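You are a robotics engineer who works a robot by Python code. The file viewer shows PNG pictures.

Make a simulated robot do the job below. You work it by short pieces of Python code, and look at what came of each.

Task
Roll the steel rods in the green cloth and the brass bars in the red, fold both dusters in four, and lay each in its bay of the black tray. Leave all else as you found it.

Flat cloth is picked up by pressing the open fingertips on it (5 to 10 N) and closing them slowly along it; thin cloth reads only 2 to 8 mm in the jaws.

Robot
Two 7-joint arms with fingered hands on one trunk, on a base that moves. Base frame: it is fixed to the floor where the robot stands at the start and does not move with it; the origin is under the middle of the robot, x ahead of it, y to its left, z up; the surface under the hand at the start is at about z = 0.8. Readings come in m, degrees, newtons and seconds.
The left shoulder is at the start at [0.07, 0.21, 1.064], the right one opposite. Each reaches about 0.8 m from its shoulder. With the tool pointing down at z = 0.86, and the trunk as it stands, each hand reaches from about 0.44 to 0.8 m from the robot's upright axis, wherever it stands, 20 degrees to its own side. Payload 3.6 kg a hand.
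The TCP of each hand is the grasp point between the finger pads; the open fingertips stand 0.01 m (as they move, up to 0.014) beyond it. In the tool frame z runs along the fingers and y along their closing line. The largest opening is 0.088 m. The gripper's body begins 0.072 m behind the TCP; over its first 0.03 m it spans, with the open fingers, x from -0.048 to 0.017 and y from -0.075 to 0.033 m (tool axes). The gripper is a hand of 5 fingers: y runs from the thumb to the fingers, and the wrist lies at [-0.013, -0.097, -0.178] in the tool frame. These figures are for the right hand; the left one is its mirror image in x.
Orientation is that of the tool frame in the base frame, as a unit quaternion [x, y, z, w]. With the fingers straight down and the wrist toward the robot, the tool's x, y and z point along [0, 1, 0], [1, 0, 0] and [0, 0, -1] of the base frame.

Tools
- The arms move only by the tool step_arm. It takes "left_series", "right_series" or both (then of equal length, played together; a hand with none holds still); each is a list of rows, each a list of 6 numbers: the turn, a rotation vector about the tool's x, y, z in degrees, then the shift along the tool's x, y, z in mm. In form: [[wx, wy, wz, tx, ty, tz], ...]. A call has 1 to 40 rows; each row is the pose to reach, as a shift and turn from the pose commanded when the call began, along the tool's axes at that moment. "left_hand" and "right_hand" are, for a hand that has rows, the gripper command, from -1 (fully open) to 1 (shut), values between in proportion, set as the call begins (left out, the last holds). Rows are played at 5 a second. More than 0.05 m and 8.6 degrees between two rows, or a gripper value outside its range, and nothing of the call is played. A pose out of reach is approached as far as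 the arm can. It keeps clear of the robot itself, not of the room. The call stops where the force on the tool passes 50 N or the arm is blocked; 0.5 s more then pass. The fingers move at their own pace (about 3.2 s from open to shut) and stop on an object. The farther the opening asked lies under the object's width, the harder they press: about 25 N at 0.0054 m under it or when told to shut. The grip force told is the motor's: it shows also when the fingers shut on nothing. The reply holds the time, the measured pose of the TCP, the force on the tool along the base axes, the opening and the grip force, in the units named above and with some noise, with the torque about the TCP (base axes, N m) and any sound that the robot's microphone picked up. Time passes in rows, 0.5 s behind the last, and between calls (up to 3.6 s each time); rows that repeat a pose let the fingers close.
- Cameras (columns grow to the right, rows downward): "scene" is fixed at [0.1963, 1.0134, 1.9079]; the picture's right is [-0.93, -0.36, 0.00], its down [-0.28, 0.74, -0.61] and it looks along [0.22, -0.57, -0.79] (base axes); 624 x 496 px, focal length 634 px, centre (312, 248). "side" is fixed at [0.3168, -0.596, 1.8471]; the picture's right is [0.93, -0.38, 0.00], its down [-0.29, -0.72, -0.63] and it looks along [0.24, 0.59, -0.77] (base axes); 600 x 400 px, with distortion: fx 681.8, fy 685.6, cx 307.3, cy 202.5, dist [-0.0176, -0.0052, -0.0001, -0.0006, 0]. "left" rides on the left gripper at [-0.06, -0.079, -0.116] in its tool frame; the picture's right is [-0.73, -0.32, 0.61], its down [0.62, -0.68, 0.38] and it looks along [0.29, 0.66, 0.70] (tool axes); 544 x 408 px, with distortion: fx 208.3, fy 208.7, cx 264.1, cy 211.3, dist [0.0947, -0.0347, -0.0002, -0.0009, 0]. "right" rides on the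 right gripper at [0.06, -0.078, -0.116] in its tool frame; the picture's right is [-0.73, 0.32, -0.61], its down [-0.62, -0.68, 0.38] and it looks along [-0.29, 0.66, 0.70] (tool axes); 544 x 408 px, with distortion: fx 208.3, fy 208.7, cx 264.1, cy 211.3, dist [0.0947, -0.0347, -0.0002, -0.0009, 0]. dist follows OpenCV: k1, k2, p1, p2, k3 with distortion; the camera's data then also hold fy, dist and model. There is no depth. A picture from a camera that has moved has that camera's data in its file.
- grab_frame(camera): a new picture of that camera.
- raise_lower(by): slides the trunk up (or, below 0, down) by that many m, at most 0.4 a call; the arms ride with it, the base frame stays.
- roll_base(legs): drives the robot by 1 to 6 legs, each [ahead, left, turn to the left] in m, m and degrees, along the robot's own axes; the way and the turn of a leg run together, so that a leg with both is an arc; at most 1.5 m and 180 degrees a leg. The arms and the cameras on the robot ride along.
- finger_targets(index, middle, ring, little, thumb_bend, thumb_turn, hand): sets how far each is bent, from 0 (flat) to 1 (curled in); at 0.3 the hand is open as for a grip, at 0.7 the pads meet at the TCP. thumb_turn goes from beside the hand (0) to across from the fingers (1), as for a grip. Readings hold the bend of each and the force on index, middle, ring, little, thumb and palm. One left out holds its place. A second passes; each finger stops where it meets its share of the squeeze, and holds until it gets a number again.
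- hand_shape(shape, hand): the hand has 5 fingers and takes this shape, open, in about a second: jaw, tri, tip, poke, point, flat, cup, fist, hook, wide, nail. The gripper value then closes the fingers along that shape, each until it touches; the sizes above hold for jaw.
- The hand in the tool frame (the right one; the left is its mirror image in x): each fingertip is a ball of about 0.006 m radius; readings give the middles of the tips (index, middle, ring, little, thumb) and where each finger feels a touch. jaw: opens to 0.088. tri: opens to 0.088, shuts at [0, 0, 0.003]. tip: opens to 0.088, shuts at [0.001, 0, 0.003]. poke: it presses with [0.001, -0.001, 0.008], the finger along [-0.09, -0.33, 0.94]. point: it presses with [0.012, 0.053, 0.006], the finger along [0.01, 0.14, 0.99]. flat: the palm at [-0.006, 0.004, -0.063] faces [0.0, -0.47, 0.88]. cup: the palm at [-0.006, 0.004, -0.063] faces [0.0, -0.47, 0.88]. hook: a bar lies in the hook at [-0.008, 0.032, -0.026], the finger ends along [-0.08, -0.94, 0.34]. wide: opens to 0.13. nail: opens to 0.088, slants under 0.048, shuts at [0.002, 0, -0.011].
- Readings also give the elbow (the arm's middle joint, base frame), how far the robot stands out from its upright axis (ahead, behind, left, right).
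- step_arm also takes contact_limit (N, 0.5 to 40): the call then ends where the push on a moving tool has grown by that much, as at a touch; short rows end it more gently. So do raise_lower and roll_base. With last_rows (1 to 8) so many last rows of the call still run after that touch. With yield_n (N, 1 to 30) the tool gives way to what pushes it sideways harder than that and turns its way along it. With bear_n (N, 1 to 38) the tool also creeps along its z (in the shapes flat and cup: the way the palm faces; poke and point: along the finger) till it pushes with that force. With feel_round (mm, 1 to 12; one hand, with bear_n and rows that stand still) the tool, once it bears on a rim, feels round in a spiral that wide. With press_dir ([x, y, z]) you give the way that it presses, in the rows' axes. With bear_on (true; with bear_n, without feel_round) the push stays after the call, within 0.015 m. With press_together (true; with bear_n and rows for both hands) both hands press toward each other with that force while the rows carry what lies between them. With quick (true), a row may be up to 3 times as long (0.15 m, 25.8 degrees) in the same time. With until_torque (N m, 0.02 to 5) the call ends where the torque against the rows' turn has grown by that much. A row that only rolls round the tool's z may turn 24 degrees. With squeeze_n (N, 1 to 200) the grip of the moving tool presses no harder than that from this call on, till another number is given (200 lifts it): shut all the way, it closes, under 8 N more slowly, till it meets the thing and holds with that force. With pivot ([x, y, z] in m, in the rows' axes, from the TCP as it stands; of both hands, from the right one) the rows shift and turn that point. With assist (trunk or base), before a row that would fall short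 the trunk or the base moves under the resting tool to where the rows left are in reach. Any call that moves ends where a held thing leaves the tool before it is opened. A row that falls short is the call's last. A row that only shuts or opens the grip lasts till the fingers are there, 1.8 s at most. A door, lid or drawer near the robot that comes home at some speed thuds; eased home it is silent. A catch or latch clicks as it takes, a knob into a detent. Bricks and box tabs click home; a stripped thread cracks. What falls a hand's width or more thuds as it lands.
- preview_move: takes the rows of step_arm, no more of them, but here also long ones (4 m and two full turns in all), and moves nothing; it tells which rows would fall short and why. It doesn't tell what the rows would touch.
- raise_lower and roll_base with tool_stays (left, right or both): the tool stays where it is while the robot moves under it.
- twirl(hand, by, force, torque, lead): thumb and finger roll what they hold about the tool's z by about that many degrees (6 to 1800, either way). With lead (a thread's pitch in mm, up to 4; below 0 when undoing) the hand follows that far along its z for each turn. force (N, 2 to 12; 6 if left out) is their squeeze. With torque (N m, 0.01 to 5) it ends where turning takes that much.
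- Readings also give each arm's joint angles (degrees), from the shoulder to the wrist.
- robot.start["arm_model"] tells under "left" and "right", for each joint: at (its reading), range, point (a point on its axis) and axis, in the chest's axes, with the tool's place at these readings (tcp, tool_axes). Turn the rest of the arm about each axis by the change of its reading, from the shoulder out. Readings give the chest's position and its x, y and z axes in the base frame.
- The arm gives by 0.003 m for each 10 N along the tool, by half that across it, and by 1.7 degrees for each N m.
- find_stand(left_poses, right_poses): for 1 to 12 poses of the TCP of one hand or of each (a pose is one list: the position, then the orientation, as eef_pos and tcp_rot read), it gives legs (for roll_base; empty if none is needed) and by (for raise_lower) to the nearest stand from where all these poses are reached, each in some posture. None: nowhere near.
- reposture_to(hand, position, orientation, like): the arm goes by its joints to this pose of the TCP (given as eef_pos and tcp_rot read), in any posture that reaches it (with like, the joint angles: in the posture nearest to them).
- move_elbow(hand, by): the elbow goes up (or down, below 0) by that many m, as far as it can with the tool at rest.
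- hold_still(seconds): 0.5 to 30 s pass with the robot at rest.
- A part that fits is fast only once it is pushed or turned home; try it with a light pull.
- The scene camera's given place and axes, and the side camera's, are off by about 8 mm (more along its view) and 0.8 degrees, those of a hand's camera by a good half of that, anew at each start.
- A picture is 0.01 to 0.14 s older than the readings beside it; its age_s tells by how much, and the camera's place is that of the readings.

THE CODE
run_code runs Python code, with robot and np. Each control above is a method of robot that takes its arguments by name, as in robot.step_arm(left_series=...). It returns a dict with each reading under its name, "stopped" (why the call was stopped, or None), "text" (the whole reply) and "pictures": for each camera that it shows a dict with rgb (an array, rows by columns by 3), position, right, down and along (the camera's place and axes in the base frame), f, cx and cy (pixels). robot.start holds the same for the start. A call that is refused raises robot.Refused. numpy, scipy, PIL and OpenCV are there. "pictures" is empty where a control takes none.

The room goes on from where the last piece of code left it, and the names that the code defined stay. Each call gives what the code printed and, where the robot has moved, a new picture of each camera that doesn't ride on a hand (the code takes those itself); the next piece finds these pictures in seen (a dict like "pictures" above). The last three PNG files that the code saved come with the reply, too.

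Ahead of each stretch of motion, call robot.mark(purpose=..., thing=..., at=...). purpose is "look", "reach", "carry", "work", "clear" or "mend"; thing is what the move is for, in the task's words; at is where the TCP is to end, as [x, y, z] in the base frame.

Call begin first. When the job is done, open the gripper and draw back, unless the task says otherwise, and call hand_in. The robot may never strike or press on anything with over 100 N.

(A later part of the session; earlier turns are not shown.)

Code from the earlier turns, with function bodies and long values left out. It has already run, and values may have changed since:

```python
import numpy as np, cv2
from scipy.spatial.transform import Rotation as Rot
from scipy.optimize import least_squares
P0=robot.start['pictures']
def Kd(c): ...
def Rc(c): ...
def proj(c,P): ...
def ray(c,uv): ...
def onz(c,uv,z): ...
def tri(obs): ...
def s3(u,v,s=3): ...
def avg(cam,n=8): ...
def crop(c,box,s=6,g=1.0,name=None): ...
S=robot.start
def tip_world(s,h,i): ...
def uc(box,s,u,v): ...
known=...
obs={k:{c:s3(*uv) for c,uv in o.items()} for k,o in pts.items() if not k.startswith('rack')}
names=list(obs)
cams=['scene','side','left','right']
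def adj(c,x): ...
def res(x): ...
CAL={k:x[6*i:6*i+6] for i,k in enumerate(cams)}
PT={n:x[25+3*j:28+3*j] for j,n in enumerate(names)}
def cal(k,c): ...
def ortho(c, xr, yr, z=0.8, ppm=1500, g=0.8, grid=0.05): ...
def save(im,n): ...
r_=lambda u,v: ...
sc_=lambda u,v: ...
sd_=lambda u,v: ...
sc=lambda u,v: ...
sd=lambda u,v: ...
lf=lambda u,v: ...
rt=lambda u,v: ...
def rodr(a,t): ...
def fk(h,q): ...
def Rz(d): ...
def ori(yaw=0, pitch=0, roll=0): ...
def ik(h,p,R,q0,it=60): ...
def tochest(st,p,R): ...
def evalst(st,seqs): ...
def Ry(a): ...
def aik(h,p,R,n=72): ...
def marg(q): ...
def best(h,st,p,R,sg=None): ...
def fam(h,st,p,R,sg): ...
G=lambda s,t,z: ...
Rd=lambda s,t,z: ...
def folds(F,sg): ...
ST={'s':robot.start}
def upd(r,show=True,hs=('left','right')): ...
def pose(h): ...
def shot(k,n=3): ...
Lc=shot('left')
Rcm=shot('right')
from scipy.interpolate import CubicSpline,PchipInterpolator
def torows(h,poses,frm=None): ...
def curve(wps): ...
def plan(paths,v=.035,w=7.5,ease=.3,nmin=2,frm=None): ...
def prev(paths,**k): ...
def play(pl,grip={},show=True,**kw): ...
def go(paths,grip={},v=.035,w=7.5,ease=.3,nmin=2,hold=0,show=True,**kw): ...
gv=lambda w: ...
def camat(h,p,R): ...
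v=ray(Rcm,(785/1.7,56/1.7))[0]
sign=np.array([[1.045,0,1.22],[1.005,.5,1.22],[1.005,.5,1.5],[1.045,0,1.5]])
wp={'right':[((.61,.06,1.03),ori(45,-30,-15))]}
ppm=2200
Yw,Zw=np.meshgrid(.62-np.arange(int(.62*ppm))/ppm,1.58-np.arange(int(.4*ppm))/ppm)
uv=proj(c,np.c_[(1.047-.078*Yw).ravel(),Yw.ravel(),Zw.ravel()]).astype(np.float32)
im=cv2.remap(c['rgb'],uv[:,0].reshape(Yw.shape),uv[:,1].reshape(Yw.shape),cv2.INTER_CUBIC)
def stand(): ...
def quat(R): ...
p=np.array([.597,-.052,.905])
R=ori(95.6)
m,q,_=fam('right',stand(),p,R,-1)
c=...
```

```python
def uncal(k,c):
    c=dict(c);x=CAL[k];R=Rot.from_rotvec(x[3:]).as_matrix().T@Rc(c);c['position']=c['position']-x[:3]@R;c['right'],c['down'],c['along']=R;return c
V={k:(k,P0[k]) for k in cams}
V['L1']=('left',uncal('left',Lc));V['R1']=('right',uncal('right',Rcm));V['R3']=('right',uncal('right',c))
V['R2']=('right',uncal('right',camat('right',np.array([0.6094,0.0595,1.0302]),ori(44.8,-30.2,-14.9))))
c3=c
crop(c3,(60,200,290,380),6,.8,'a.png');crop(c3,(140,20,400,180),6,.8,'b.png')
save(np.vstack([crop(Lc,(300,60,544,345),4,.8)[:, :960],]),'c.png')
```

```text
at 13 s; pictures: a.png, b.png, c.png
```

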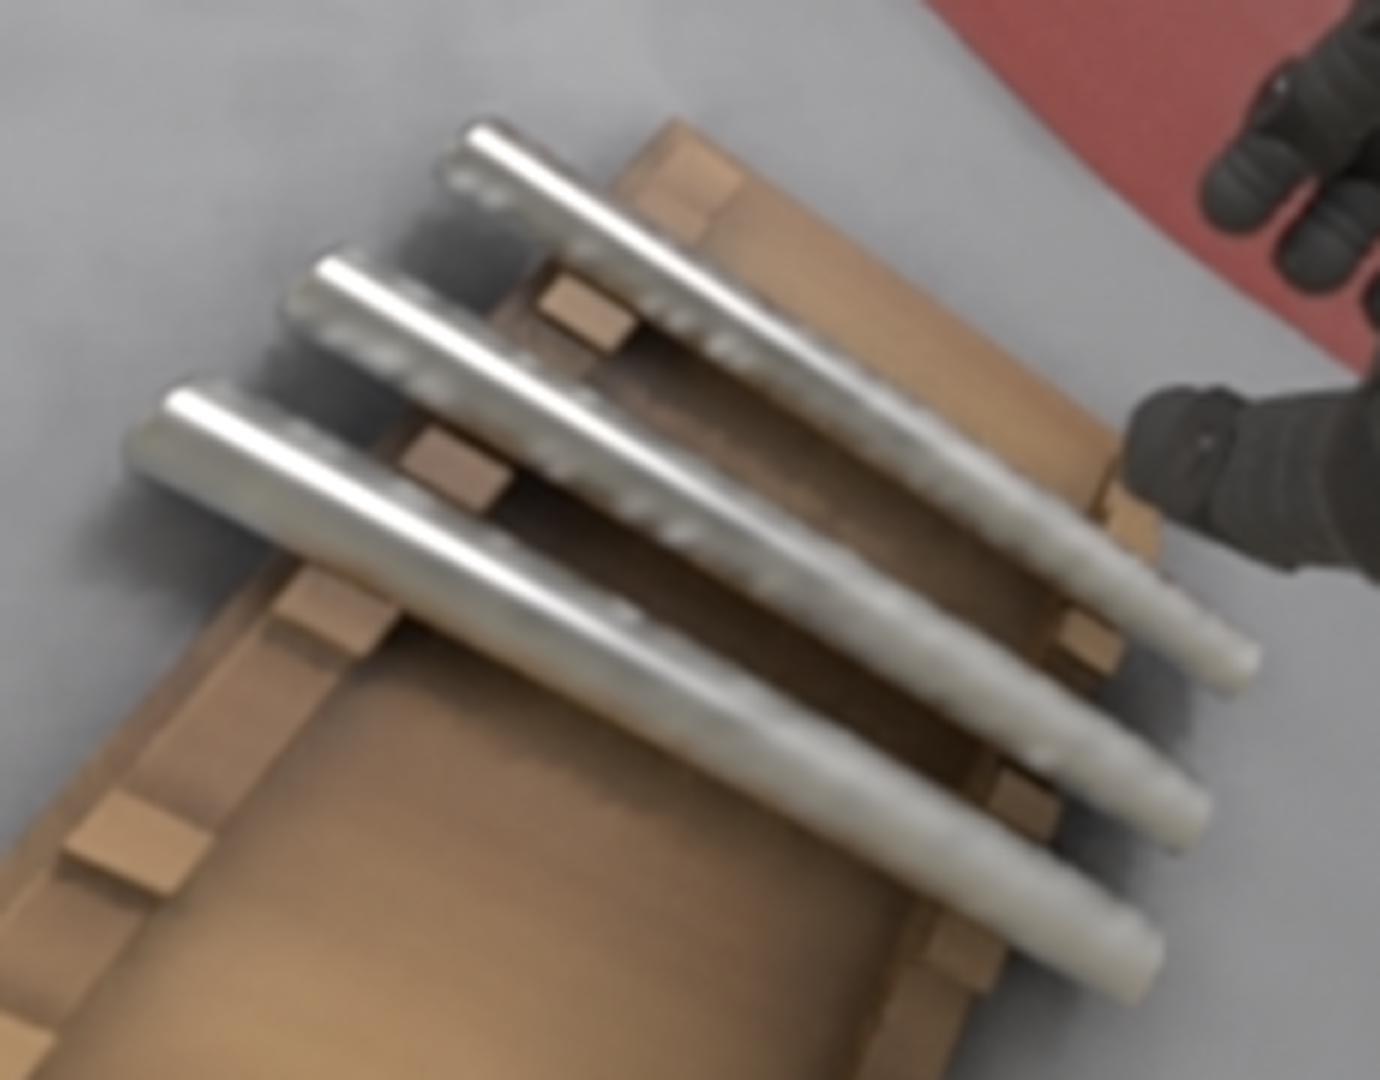

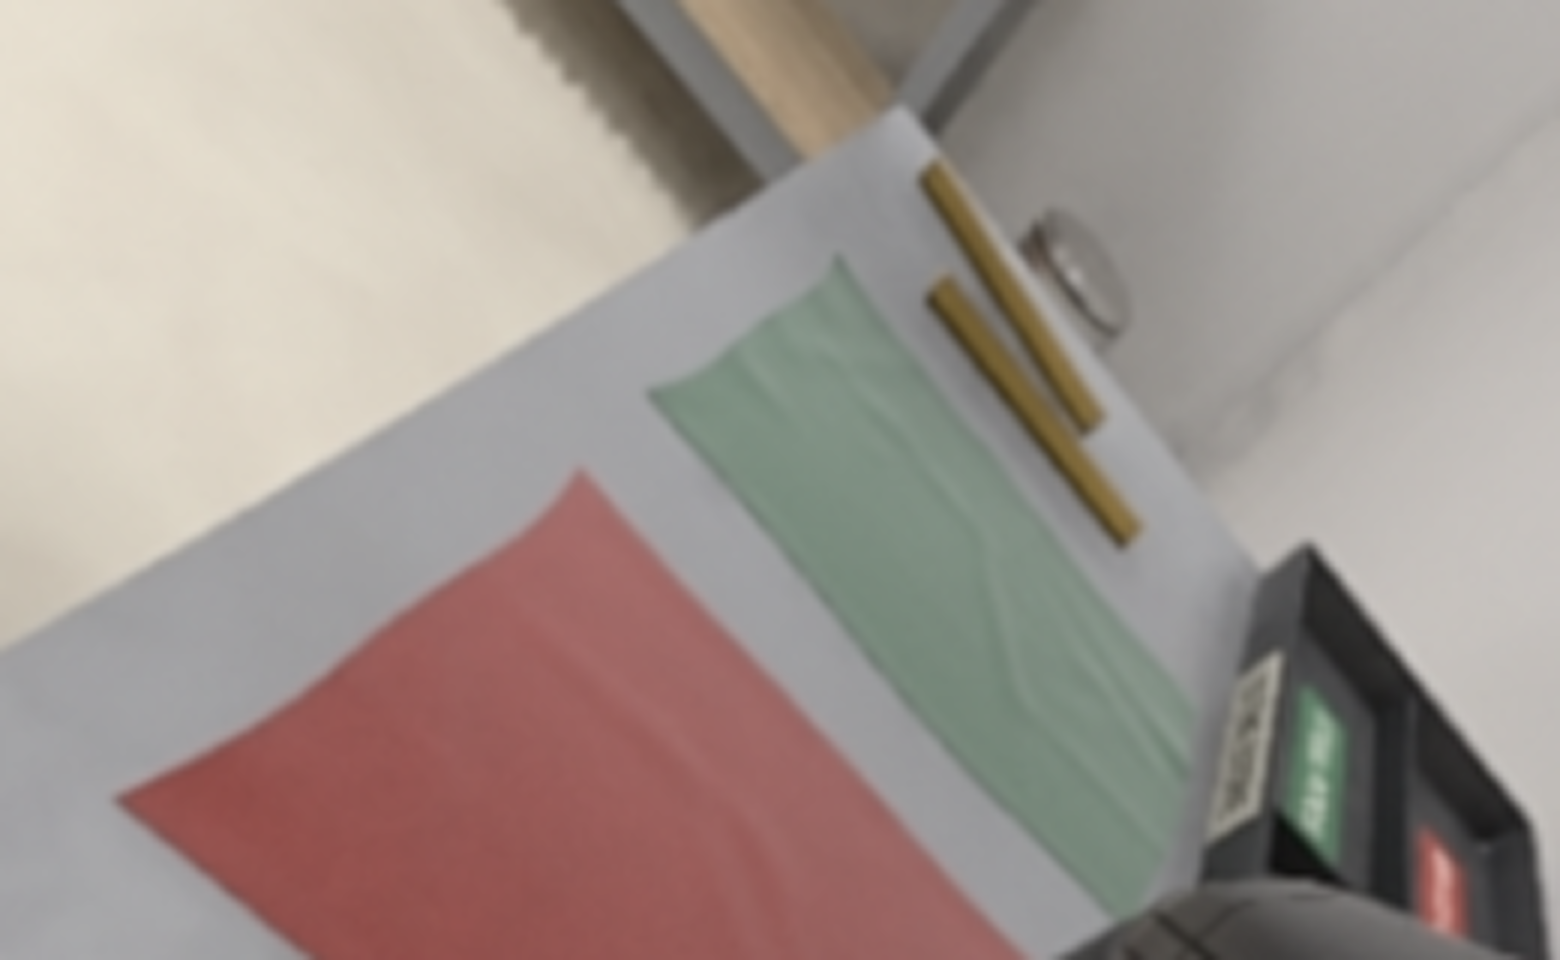

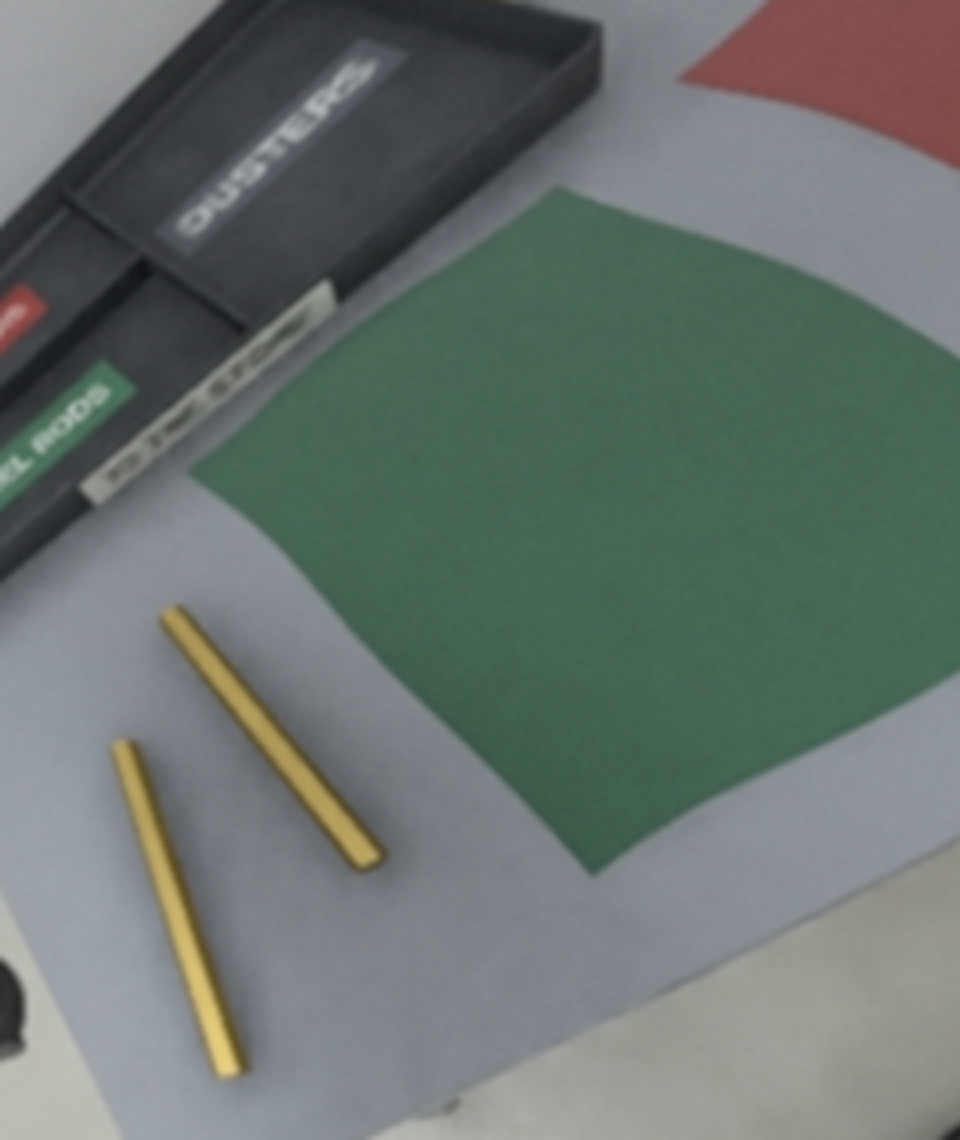

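```python
a3=lambda u,v:uc((60,200),6,u,v);b3=lambda u,v:uc((140,20),6,u,v);l1=lambda u,v:uc((300,60),4,u,v);r1=lambda u,v:s3(u-925,v,1.7);r2=lambda u,v:s3(u,v,2)
def add(n,v,uv): obs.setdefault(n,{})[v]=uv
add('rack_nl','R3',a3(677,117));add('rack_nr','R3',s3(22,806,2))
add('r_nr','R3',b3(112,799));add('r_nr','scene',s3(1067,589));add('r_nl','R3',b3(582,465));add('g_nr','R3',b3(644,394));add('g_nl','R3',b3(839,252))
add('t_nl','R3',b3(903,102));add('t_nl','scene',s3(858,1468));add('t_nl','L1',s3(584,627,1.7))
add('g_nl','L1',l1(594,879));add('g_fl','L1',l1(186,471));add('g_fr','L1',l1(559,183));add('r_fl','L1',l1(676,79))
add('g_fr','R1',r1(1113,341));add('r_fl','R1',r1(1175,375));add('r_fr','R1',r1(1327,481))
add('g_fr','R2',r2(183,368));add('r_fl','R2',r2(219,433));add('r_fr','R2',r2(317,694));add('t_fr','R2',r2(560,740))
for n,u3,u0,sc0,sd0_ in [('An',(465,148),(237,880),(872,572),None),('Af',(1240,672),(772,127),(130,442),None),('Bn',(312,280),(425,962),(908,492),(143,537)),('Bf',(1192,825),(875,202),(168,364),(945,162)),('Cn',(158,415),(563,1025),(934,426),(203,643)),('Cf',(1145,970),(957,262),(195,300),(1007,252))]:
    add(n,'R3',a3(*u3));add(n,'scene',uc((275,115),12,*sc0))
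    if n[1]=='f': add(n,'right',uc((90,160),7,*u0))
    if sd0_: add(n,'side',uc((290,285),10,*sd0_))
add('peg','R3',a3(587,313));add('peg','right',uc((90,160),7,430,728));add('peg','side',uc((290,285),10,252,400))
add('peg2','R3',a3(138,842));add('peg2','right',uc((90,160),7,845,932));add('peg2','side',uc((290,285),10,455,742))
# closed tips seen by the right hand camera
known2=known+[('R3',tip_world(ST['s'],'right',0),a3(1245,190),1),('R3',tip_world(ST['s'],'right',1),a3(1320,250),1),('R3',tip_world(ST['s'],'right',4),a3(1175,440),1.5)]
def bundle():
    global names,CAL,PT
    names=list(obs)
    def res(x,lab=False):
        r=[];L=[];cx={k:x[6*i:6*i+6] for i,k in enumerate(cams)};C={v:adj(c,cx[k]) for v,(k,c) in V.items()}
        for i,k in enumerate(cams):
            f=1 if i<2 else .6
            r+=list(x[6*i:6*i+3]/(np.array([.004,.004,.008])*f))+list(x[6*i+3:6*i+6]/np.radians(.5*f))
        zt=x[24]; r.append((zt-.8)/.004)
        for j,n in enumerate(names):
            p=x[25+3*j:28+3*j]
            for c,uv in obs[n].items(): e=proj(C[c],p)[0]-uv;r+=list(e/.5);L.append((n,c,e.round(1)))
            if n[:2] in('g_','r_'): r.append((p[2]-zt-.001)/.0005)
            if n[:2]=='t_': r.append((p[2]-zt)/.0005)
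        for c,p,uv,sg in known2: e=proj(C[c],p)[0]-uv;r+=list(e/sg/1.5);L.append(('tip',c,e.round(1)))
        return L if lab else np.array(r)
    x0=np.r_[np.concatenate([CAL[k] for k in cams]),.8,np.concatenate([tri([(cal(*V[c]),uv) for c,uv in obs[n].items()])[0] for n in names])]
    sol=least_squares(res,x0,loss='soft_l1',x_scale=1e-3);x=sol.x
    CAL={k:x[6*i:6*i+6] for i,k in enumerate(cams)}
    for k in cams: print(k,CAL[k][:3]*1e3,np.degrees(CAL[k][3:]))
    print('zt',x[24],np.sqrt(np.mean(sol.fun**2)));print([l for l in res(x,True) if np.abs(l[2]).max()>1])
    for j,n in enumerate(names): PT[n]=x[25+3*j:28+3*j];print(n,PT[n])
bundle()
```

```text
scene [-6.4487  1.8423  0.2295] [-0.3544 -0.0974 -0.5951]
side [0.2756 0.7338 0.0372] [-0.0058  0.0697 -0.4261]
left [  0.1529   3.5496 -10.1194] [ 0.1194 -0.1011 -0.0511]
right [-3.069  -1.099  -3.1317] [-0.0232  0.2108  0.029 ]
zt 0.8006044935246148 0.6873310522074509
[('t_fr', 'right', array([1.3, 0.1])), ('tip', 'scene', array([-0.9,  1.4])), ('tip', 'left', array([-0.7,  2.2])), ('tip', 'left', array([0.8, 1.4])), ('tip', 'left', array([-3.3, -5.3])), ('tip', 'right', array([2.7, 0.3])), ('tip', 'right', array([ 1.5, -5.5])), ('tip', 'R3', array([-0.4,  1.1]))]
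g_nl [0.4256 0.4984 0.8022]
g_nr [0.4411 0.2899 0.8017]
g_fr [0.6971 0.3068 0.8015]
g_fl [0.6833 0.5142 0.8016]
r_nl [0.4503 0.2302 0.8018]
r_fl [0.7076 0.2464 0.8017]
r_fr [0.7221 0.0387 0.8014]
t_fr [ 1.0373 -0.1505  0.8003]
rack_nr [ 0.5445 -0.179   0.8065]
rack_fr [ 0.6622 -0.1685  0.8056]
rack_fl [ 0.6481 -0.0209  0.8051]
rack_nl [ 0.5296 -0.0322  0.807 ]
r_nr [0.4653 0.0224 0.8016]
t_nl [0.3693 0.7099 0.8005]
An [ 0.514  -0.0621  0.8186]
Af [ 0.671  -0.0472  0.8175]
Bn [ 0.5152 -0.0872  0.8189]
Bf [ 0.6732 -0.0721  0.8171]
Cn [ 0.5164 -0.1082  0.819 ]
Cf [ 0.675  -0.0925  0.8171]
peg [ 0.5429 -0.07    0.8199]
peg2 [ 0.5494 -0.1397  0.8194]
at 13 s; pictures: none, as the robot has not moved
```

```python
Rr=ori(95.5);ty=Rr[:,1];tx=Rr[:,0]
def rodc(n): return (PT[n+'n']+PT[n+'f'])/2
gA=rodc('A')+.003*tx;gA[2]=.8213
robot.mark(purpose='reach',thing='first steel rod',at=gA.tolist())
go({'right':[(gA+.003*ty+[0,0,.014],Rr)]},{'right':gv(.016)},v=.025)
r=go({'right':[(gA+.003*ty,Rr)]},v=.005,ease=0,contact_limit=5);print(r['right_fingertips'])
if not r['stopped']:
    r=go({'right':[(gA+.0005*ty,Rr)]},{'right':1},hold=3,squeeze_n=14);print(r['right_fingertips'])
c=shot('right');crop(c,(100,100,420,400),3.5,.8,name='a.png');
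```

```text
t 14.1 stopped: None
  right [ 0.5893 -0.052   0.8351] ypr [95.7 -0.1  0.1] F [0.0, -0.5, 0.6] w 0.0162 g 0.0 [0.0, 0.0, 0.1, 0.0, 0.0, 0.0] q [80.1, 54.6, -112.7, 69.1, 139.5, -58.5, -100.5]
t 15.3 stopped: None
  right [ 0.5891 -0.0519  0.822 ] ypr [95.2 -0.   0.1] F [-1.3, -1.1, -0.1] w 0.0171 g 0.1 [0.1, 0.0, 0.0, 0.0, 0.7, 0.0] q [78.0, 53.7, -112.0, 67.5, 139.8, -57.6, -101.4]
[[0.0047, 0.0145, 0.0026], [-0.0086, 0.0133, 0.0033], [-0.0227, 0.0159, 0.0003], [-0.0358, 0.016, -0.0103], [-0.0004, -0.0156, 0.002]]
t 16.9 stopped: None
  right [ 0.5901 -0.0536  0.8206] ypr [95.8  0.2 -0.3] F [-0.5, 1.6, 0.5] w 0.007 g 14.3 [5.6, 4.8, 2.5, 0.0, 11.3, 0.0] q [79.5, 53.3, -114.6, 67.2, 141.6, -57.3, -103.2]
[[0.0041, 0.005, 0.0026], [-0.0094, 0.0062, 0.0038], [-0.0226, 0.0064, 0.0008], [-0.0345, 0.0027, -0.0098], [0.0004, -0.0124, 0.0019]]
at 17 s; pictures: scene, side, a.png
```

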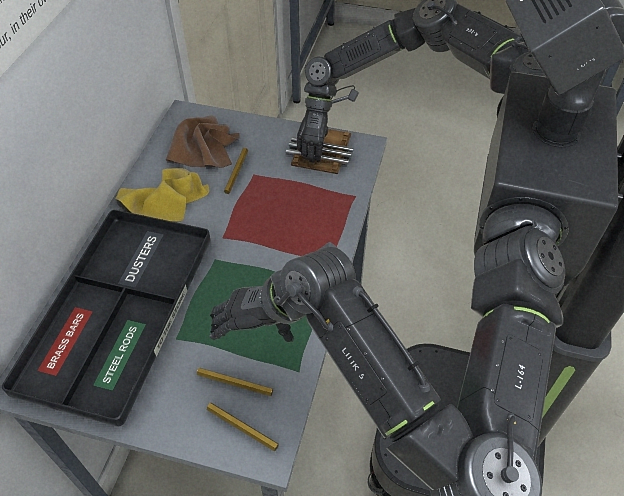

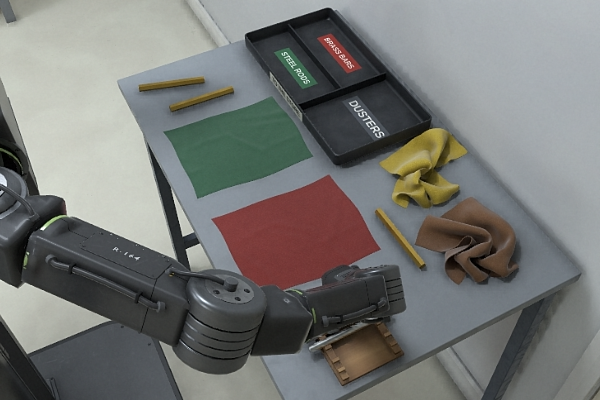

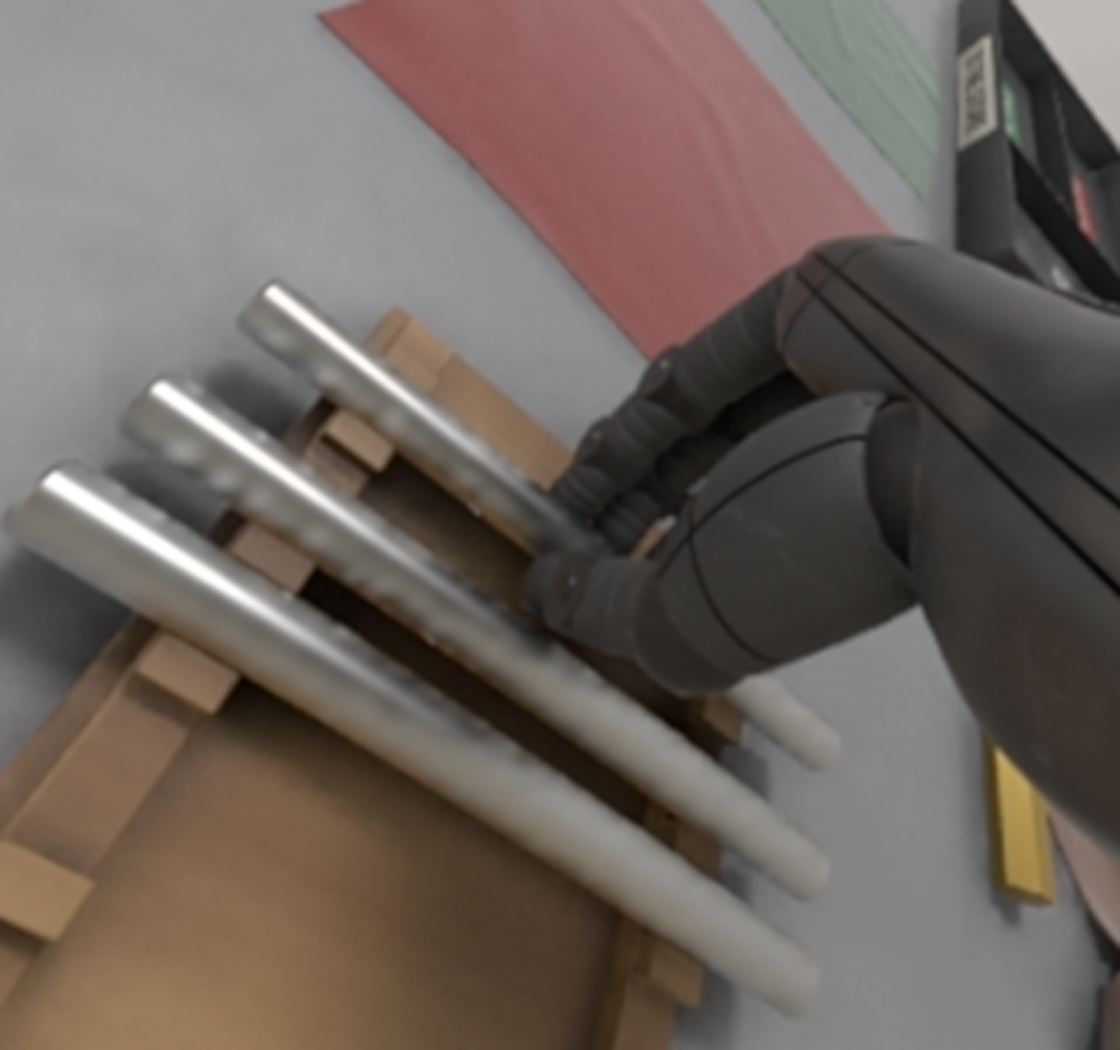

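```python
G=lambda s,t,z:np.r_[np.array([.434,.394])+Rz(4.0)[:2,:2]@[s,t],z]
p,R=pose('right');tg=G(.097+.003,.003,.818)
wp={'right':[(p+[0,0,.03],R),((.585,0.0,.885),ori(85)),((.55,.30,.885),ori(18)),(tg+[0,0,.025],ori(4)),(tg,ori(4))]}
def safe(wp,**k):
    pl=plan(wp,**k);r=robot.preview_move(**{h+'_series':torows(h,ps) for h,ps in pl.items()});t=r['text']
    ok='short' not in t
    if not ok: print('PREVIEW',len(next(iter(pl.values()))),t)
    return ok
if safe(wp,v=.04,w=8):
    robot.mark(purpose='carry',thing='first steel rod',at=G(.1,.003,.811).tolist())
    go(wp,v=.04,w=8)
    r=go({'right':[(G(.1,.003,.808),ori(4))]},v=.003,ease=0,contact_limit=3);print(r['right_fingertips'])
    c=shot('right');crop(c,(60,60,460,408),3,.8,name='a.png');
```

```text
t 21.8 stopped: None
  right [0.5366 0.4044 0.8189] ypr [ 3.6 -0.1 -0.1] F [-0.8, 0.1, -1.5] w 0.005 g 14.2 [6.3, 3.7, 1.9, 0.1, 11.4, 0.1] q [63.5, -6.1, -98.2, 75.1, 27.5, -79.0, 93.9]
t 23.4 stopped: stopped in row 4 (right hand): the force on the tool changed by as much as was asked; the commanded pose now lies on the row's line, as far along as the tool got
  right [0.5339 0.4039 0.8102] ypr [4.2 0.1 0.3] F [-0.9, -0.9, 1.0] w 0.0042 g 13.9 [8.3, 3.5, 0.8, 0.0, 12.0, 0.0] q [62.5, -5.8, -98.6, 74.9, 26.6, -77.7, 94.0]
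[[0.0038, 0.0064, 0.0043], [-0.0102, 0.0046, 0.0028], [-0.022, 0.0034, 0.0001], [-0.0353, 0.0007, -0.0107], [0.0017, -0.013, 0.002]]
at 23 s; pictures: scene, side, a.png
```

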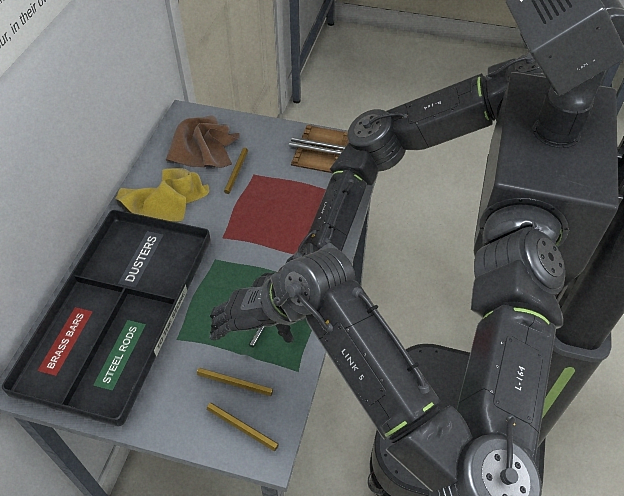

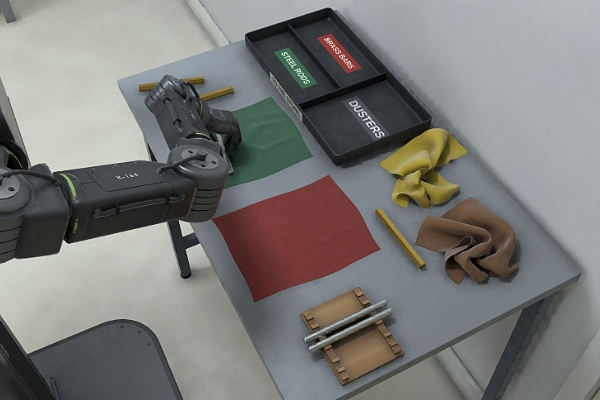

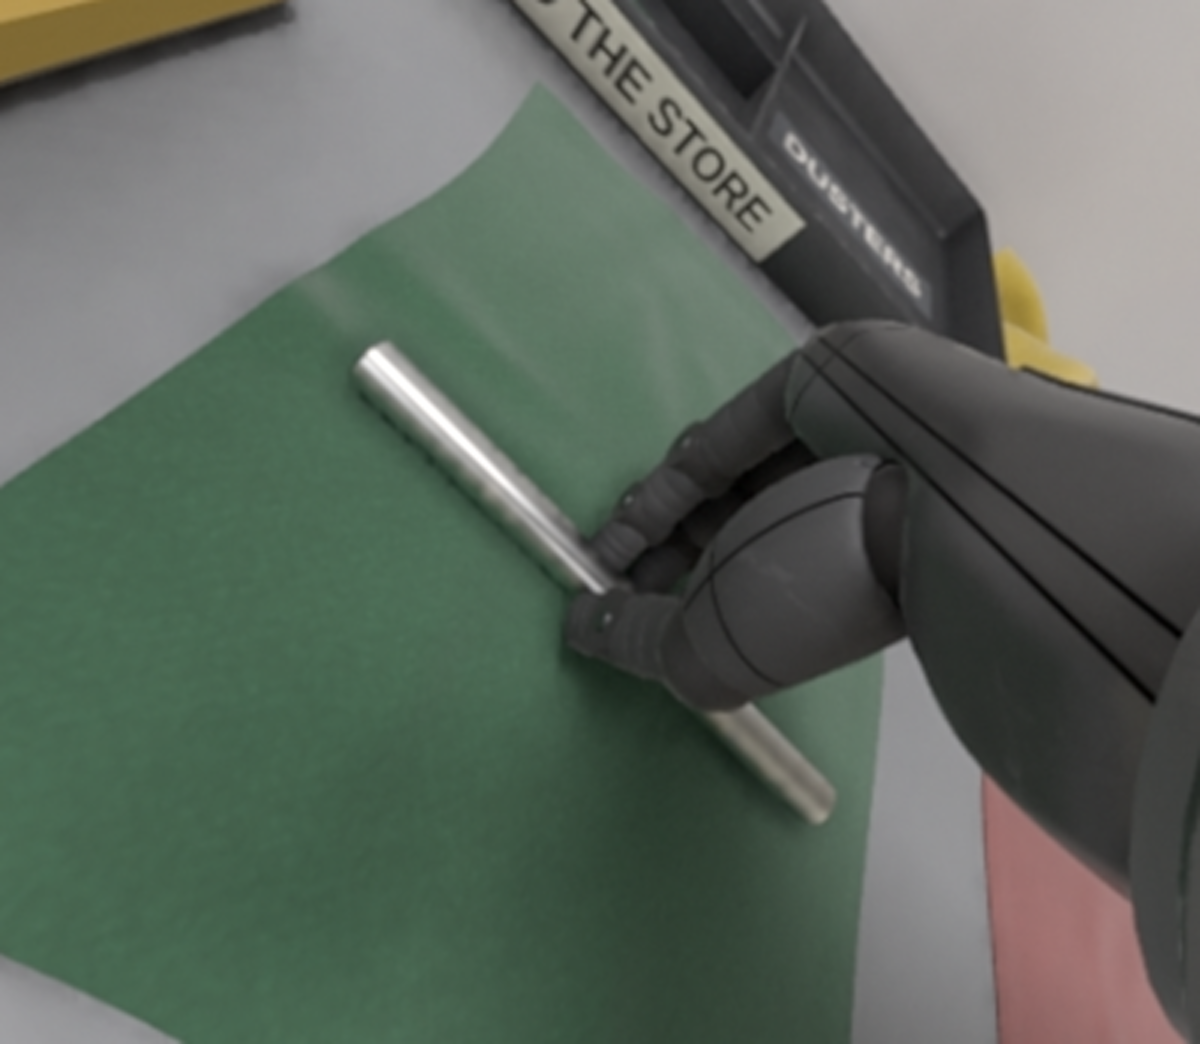

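```python
e=onz(c,[uc((60,60),3,371,358),uc((60,60),3,826,812)],.8068);print(e,np.linalg.norm(e[0]-e[1]),np.degrees(np.arctan2(-(e[0]-e[1])[0],(e[0]-e[1])[1])))
save(ortho(c,(.40,.72),(.26,.54),z=.802,ppm=3000,grid=.02),'a.png')
```

```text
[[0.5361 0.4792 0.8068]
 [0.5247 0.3189 0.8068]] 0.1606433287921478 -4.060072465875705
at 23 s; pictures: a.png
```

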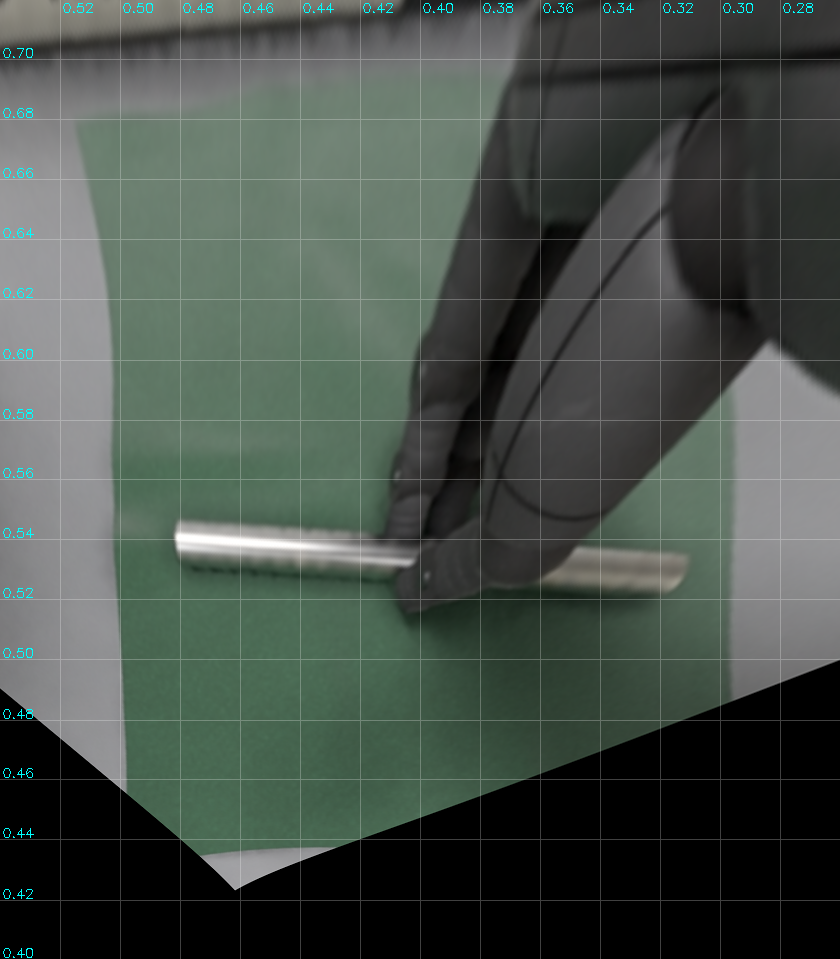

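```python
p,R=pose('right');R2=Rz(7.8)@R
robot.mark(purpose='carry',thing='first steel rod',at=p.tolist())
go({'right':[(p+[0,0,.003],Rz(3)@R),(p+[0,0,.0025],Rz(7)@R),(p+[0,0,.0006],R2)]},w=2.5,show=False)
robot.mark(purpose='clear',thing='first steel rod',at=(p+[0,0,.04]).tolist())
p,R=pose('right')
r=play({'right':[(p+[0,0,.0005],R)]*3},{'right':gv(.017)});print(r['right_fingertips'])
gB=rodc('B')+.003*tx;gB[2]=.8213
wp={'right':[(p+[0,0,.03],R),((.55,.30,.885),ori(20)),((.585,-0.02,.885),ori(85)),(gB+.003*ty+[0,0,.035],Rr),(gB+.003*ty+[0,0,.016],Rr)]}
if safe(wp,v=.045,w=8):
    robot.mark(purpose='reach',thing='second steel rod',at=gB.tolist())
    r=go(wp,v=.045,w=8);print(r['right_fingertips'])
    c=shot('right');sd0=shot('side');save(np.hstack([ortho(c,(.5,.7),(-.16,0.0),z=.818,ppm=3600,grid=.02),ortho(sd0,(.41,.61),(.27,.53),z=.8068,ppm=3600,grid=.02)]),'a.png')
```

```text
t 26.1 stopped: None
  right [0.5339 0.4043 0.8107] ypr [11.8  0.3  0. ] F [-0.2, -1.0, 0.1] w 0.0188 g 0.1 [0.0, 0.0, 0.0, 0.0, 0.0, 0.1] q [60.9, -3.5, -96.1, 76.9, 24.9, -74.3, 85.7]
[[0.0048, 0.0147, 0.0027], [-0.0094, 0.0148, 0.0034], [-0.0231, 0.0154, -0.0001], [-0.0354, 0.0165, -0.0092], [-0.0011, -0.0169, 0.0026]]
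t 30.9 stopped: None
  right [ 0.5909 -0.0777  0.8368] ypr [95.3 -0.1 -0.3] F [-0.6, -0.8, 0.1] w 0.0188 g 0.1 [0.1, 0.0, 0.0, 0.0, 0.0, 0.0] q [71.8, 57.2, -98.1, 66.2, 131.5, -64.5, -99.7]
[[0.0048, 0.0147, 0.0027], [-0.0094, 0.0148, 0.0034], [-0.0231, 0.0154, -0.0001], [-0.0354, 0.0165, -0.0092], [-0.0011, -0.0169, 0.0026]]
Traceback (most recent call last):
  File "code20", line 13, in <module>
    c=shot('right');sd0=shot('side');save(np.hstack([ortho(c,(.5,.7),(-.16,0.0),z=.818,ppm=3600,grid=.02),ortho(sd0,(.41,.61),(.27,.53),z=.8068,ppm=3600,grid=.02)]),'a.png')
                                          ~~~~~~~~~^^^^^^^^^^^^^^^^^^^^^^^^^^^^^^^^^^^^^^^^^^^^^^^^^^^^^^^^^^^^^^^^^^^^^^^^^^^^^^^^^^^^^^^^^^^^^^^^^^^^^^^^^^^^^^^^^
ValueError: all the input array dimensions except for the concatenation axis must match exactly, but along dimension 0, the array at index 0 has size 719 and the array at index 1 has size 720
at 31 s; pictures: scene, side
```

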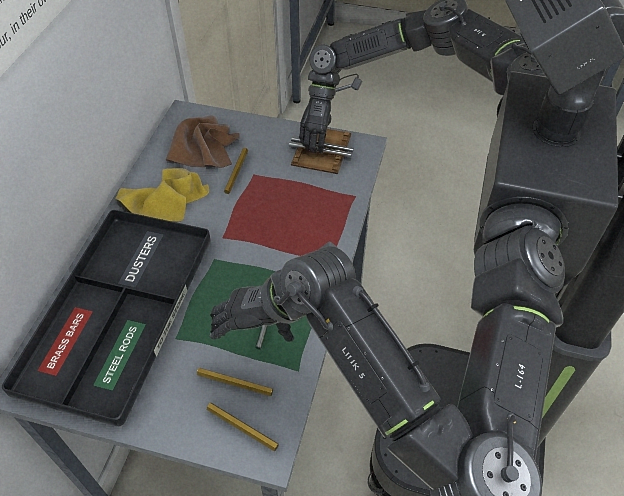

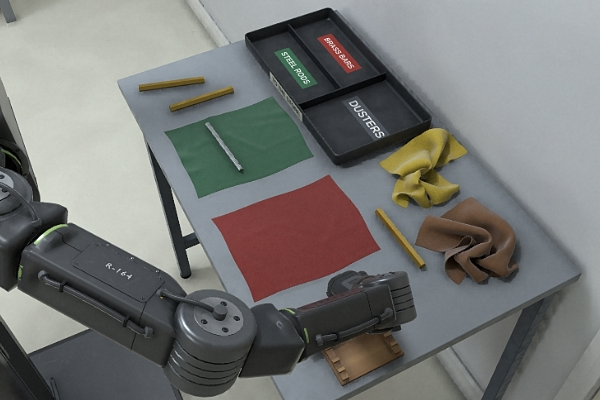

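```python
def hs(*ims):
    H=max(i.shape[0] for i in ims);return np.hstack([np.pad(i,((0,H-i.shape[0]),(0,4),(0,0))) for i in ims])
save(hs(ortho(c,(.5,.7),(-.16,0.0),z=.818,ppm=3600,grid=.02),ortho(sd0,(.41,.71),(.27,.53),z=.8068,ppm=2400,grid=.02)),'a.png')
```

```text
at 31 s; pictures: a.png
```

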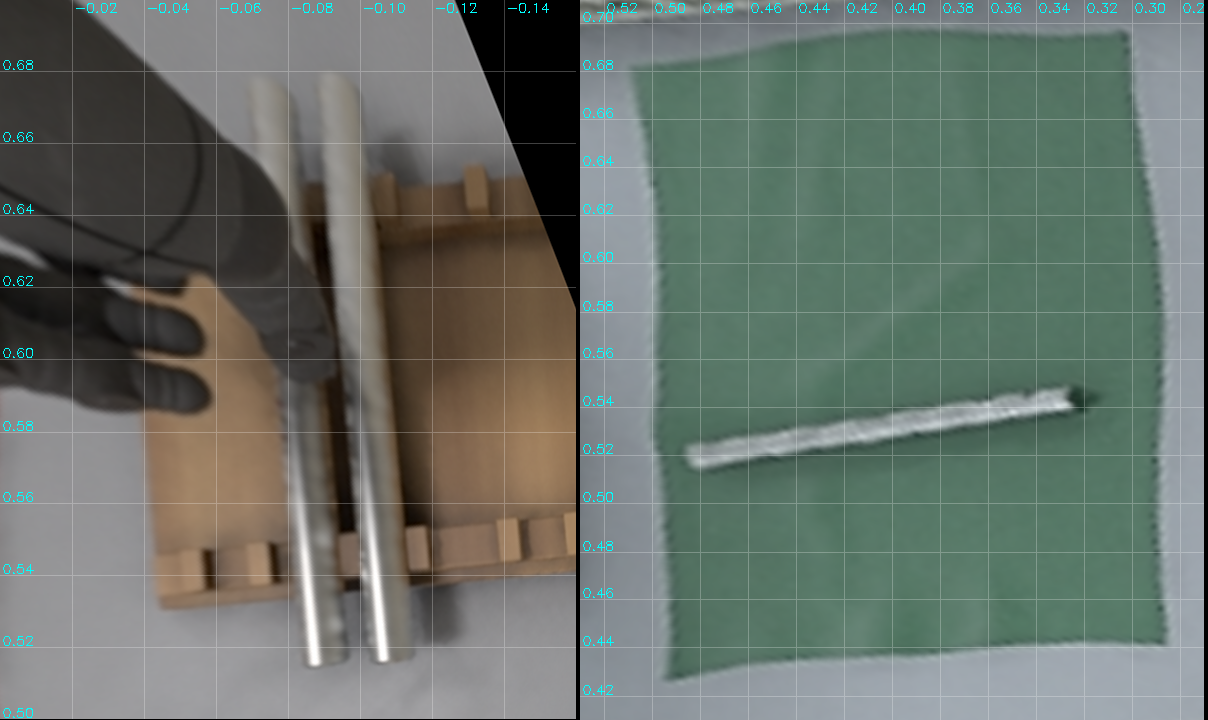

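```python
x0_=.592
r=go({'right':[((x0_,-.0753,.829),Rr),((x0_,-.0733,.8255),Rr),((x0_,-.0712,.8213),Rr)]},v=.004,ease=0,contact_limit=6);print(r['right_fingertips'])
if not r['stopped']:
    r=go({'right':[((x0_,-.0745,.8213),Rr)]},{'right':1},hold=3,squeeze_n=12);print(r['right_fingertips'])
c=shot('right');crop(c,(100,100,420,400),3,.8,name='a.png');
```

```text
t 32.3 stopped: None
  right [ 0.5922 -0.0719  0.8213] ypr [95.6 -0.   0.3] F [-1.0, -0.6, 1.3] w 0.0185 g 0.0 [0.0, 0.1, 0.0, 0.0, 0.4, 0.0] q [70.0, 54.9, -97.7, 63.5, 131.6, -64.4, -100.7]
[[0.0048, 0.0147, 0.0027], [-0.0094, 0.0148, 0.0034], [-0.0231, 0.0154, -0.0001], [-0.0354, 0.0165, -0.0092], [0.0008, -0.0154, 0.0023]]
t 33.9 stopped: None
  right [ 0.5918 -0.0748  0.8213] ypr [95.7 -0.1 -0.1] F [-0.9, -1.6, 0.3] w 0.0048 g 11.8 [5.6, 2.8, 2.2, 0.1, 11.6, 0.0] q [69.7, 55.3, -97.4, 63.5, 131.7, -64.3, -101.4]
[[0.0042, 0.006, 0.0046], [-0.0094, 0.0048, 0.0026], [-0.0232, 0.0042, 0.0003], [-0.0363, 0.0011, -0.0109], [0.0003, -0.0143, 0.0025]]
at 34 s; pictures: scene, side, a.png
```

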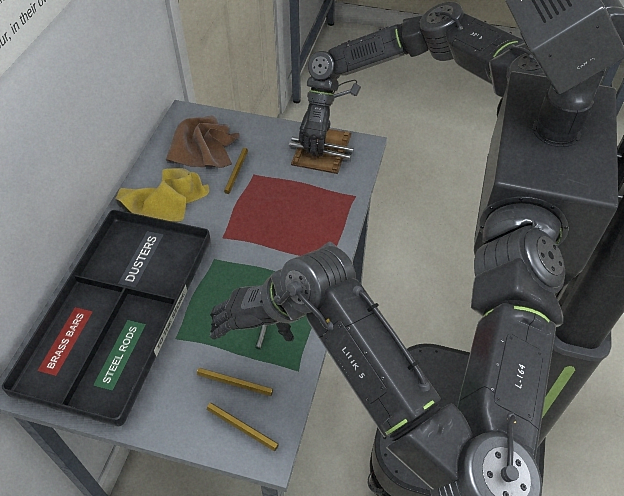

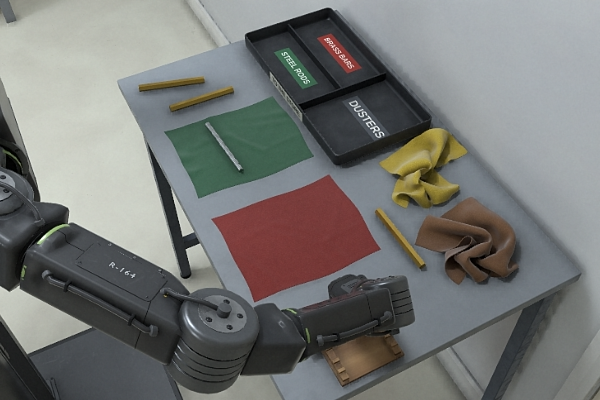

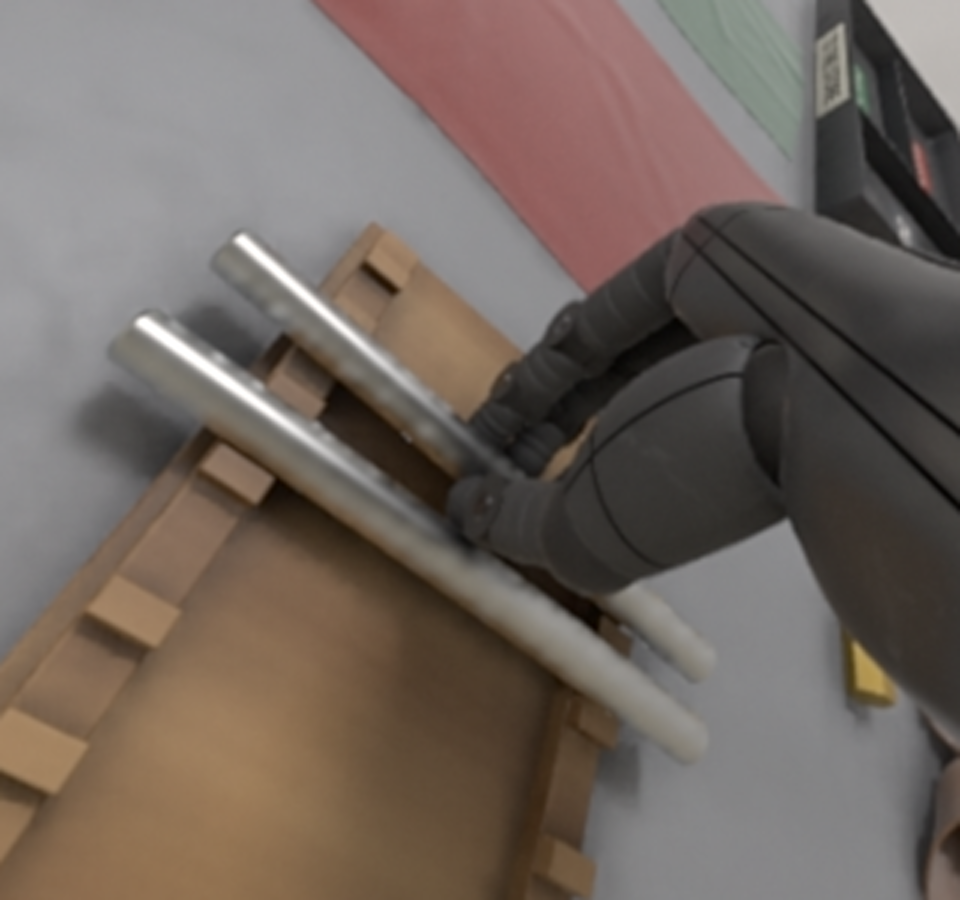

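```python
def carry_rod(s,name,yaw=7.5,t=.004):
    p,R=pose('right');tg=G(s,t,.8112)
    wp={'right':[(p+[0,0,.03],R),((.585,0.0,.885),ori(85)),((.54,.30,.885),ori(20)),(tg+[0,0,.03],ori(yaw)),(tg+[0,0,.008],ori(yaw))]}
    if not safe(wp,v=.04,w=8): return
    robot.mark(purpose='carry',thing=name,at=tg.tolist())
    go(wp,v=.04,w=8,show=False)
    r=go({'right':[(tg-[0,0,.0005],ori(yaw))]},v=.004,ease=0,contact_limit=3);print(r['right_fingertips'])
    robot.mark(purpose='clear',thing=name,at=(tg+[0,0,.04]).tolist())
    p,R=pose('right');play({'right':[(p+[0,0,.0005],R)]*2},{'right':gv(.016)},show=False)
    return True
if carry_rod(.074,'second steel rod'):
    p,R=pose('right');gC=np.array([.593,-.1015,.8213])
    wp={'right':[(p+[0,0,.03],R),((.55,.30,.885),ori(20)),((.585,-0.04,.885),ori(85)),(gC+[0,0,.035],Rr),(gC+[0,0,.016],Rr)]}
    if safe(wp,v=.045,w=8):
        robot.mark(purpose='reach',thing='third steel rod',at=gC.tolist())
        r=go(wp,v=.045,w=8)
        c=shot('right');sd0=shot('side');save(hs(ortho(c,(.5,.7),(-.16,0.0),z=.818,ppm=3600,grid=.02),ortho(sd0,(.41,.71),(.27,.53),z=.8068,ppm=2400,grid=.02)),'a.png')
```

```text
t 39.9 stopped: None
  right [0.5074 0.4031 0.8103] ypr [7.2 0.1 0.2] F [-1.2, -0.8, 0.9] w 0.0039 g 11.8 [7.2, 3.7, 0.9, 0.1, 11.2, 0.1] q [60.7, -4.2, -98.3, 81.1, 24.2, -80.5, 93.6]
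[[0.0042, 0.006, 0.0046], [-0.0102, 0.0048, 0.0026], [-0.0237, 0.0037, 0.0002], [-0.0363, 0.0011, -0.0109], [0.0, -0.0145, 0.0017]]
t 46.4 stopped: None
  right [ 0.5929 -0.1023  0.8383] ypr [95.6  0.2 -0.1] F [-0.8, -0.1, 1.0] w 0.0179 g 0.0 [0.0, 0.0, 0.0, 0.0, 0.0, 0.1] q [73.4, 56.8, -101.5, 61.2, 134.8, -67.0, -104.5]
at 46 s; pictures: scene, side, a.png
```

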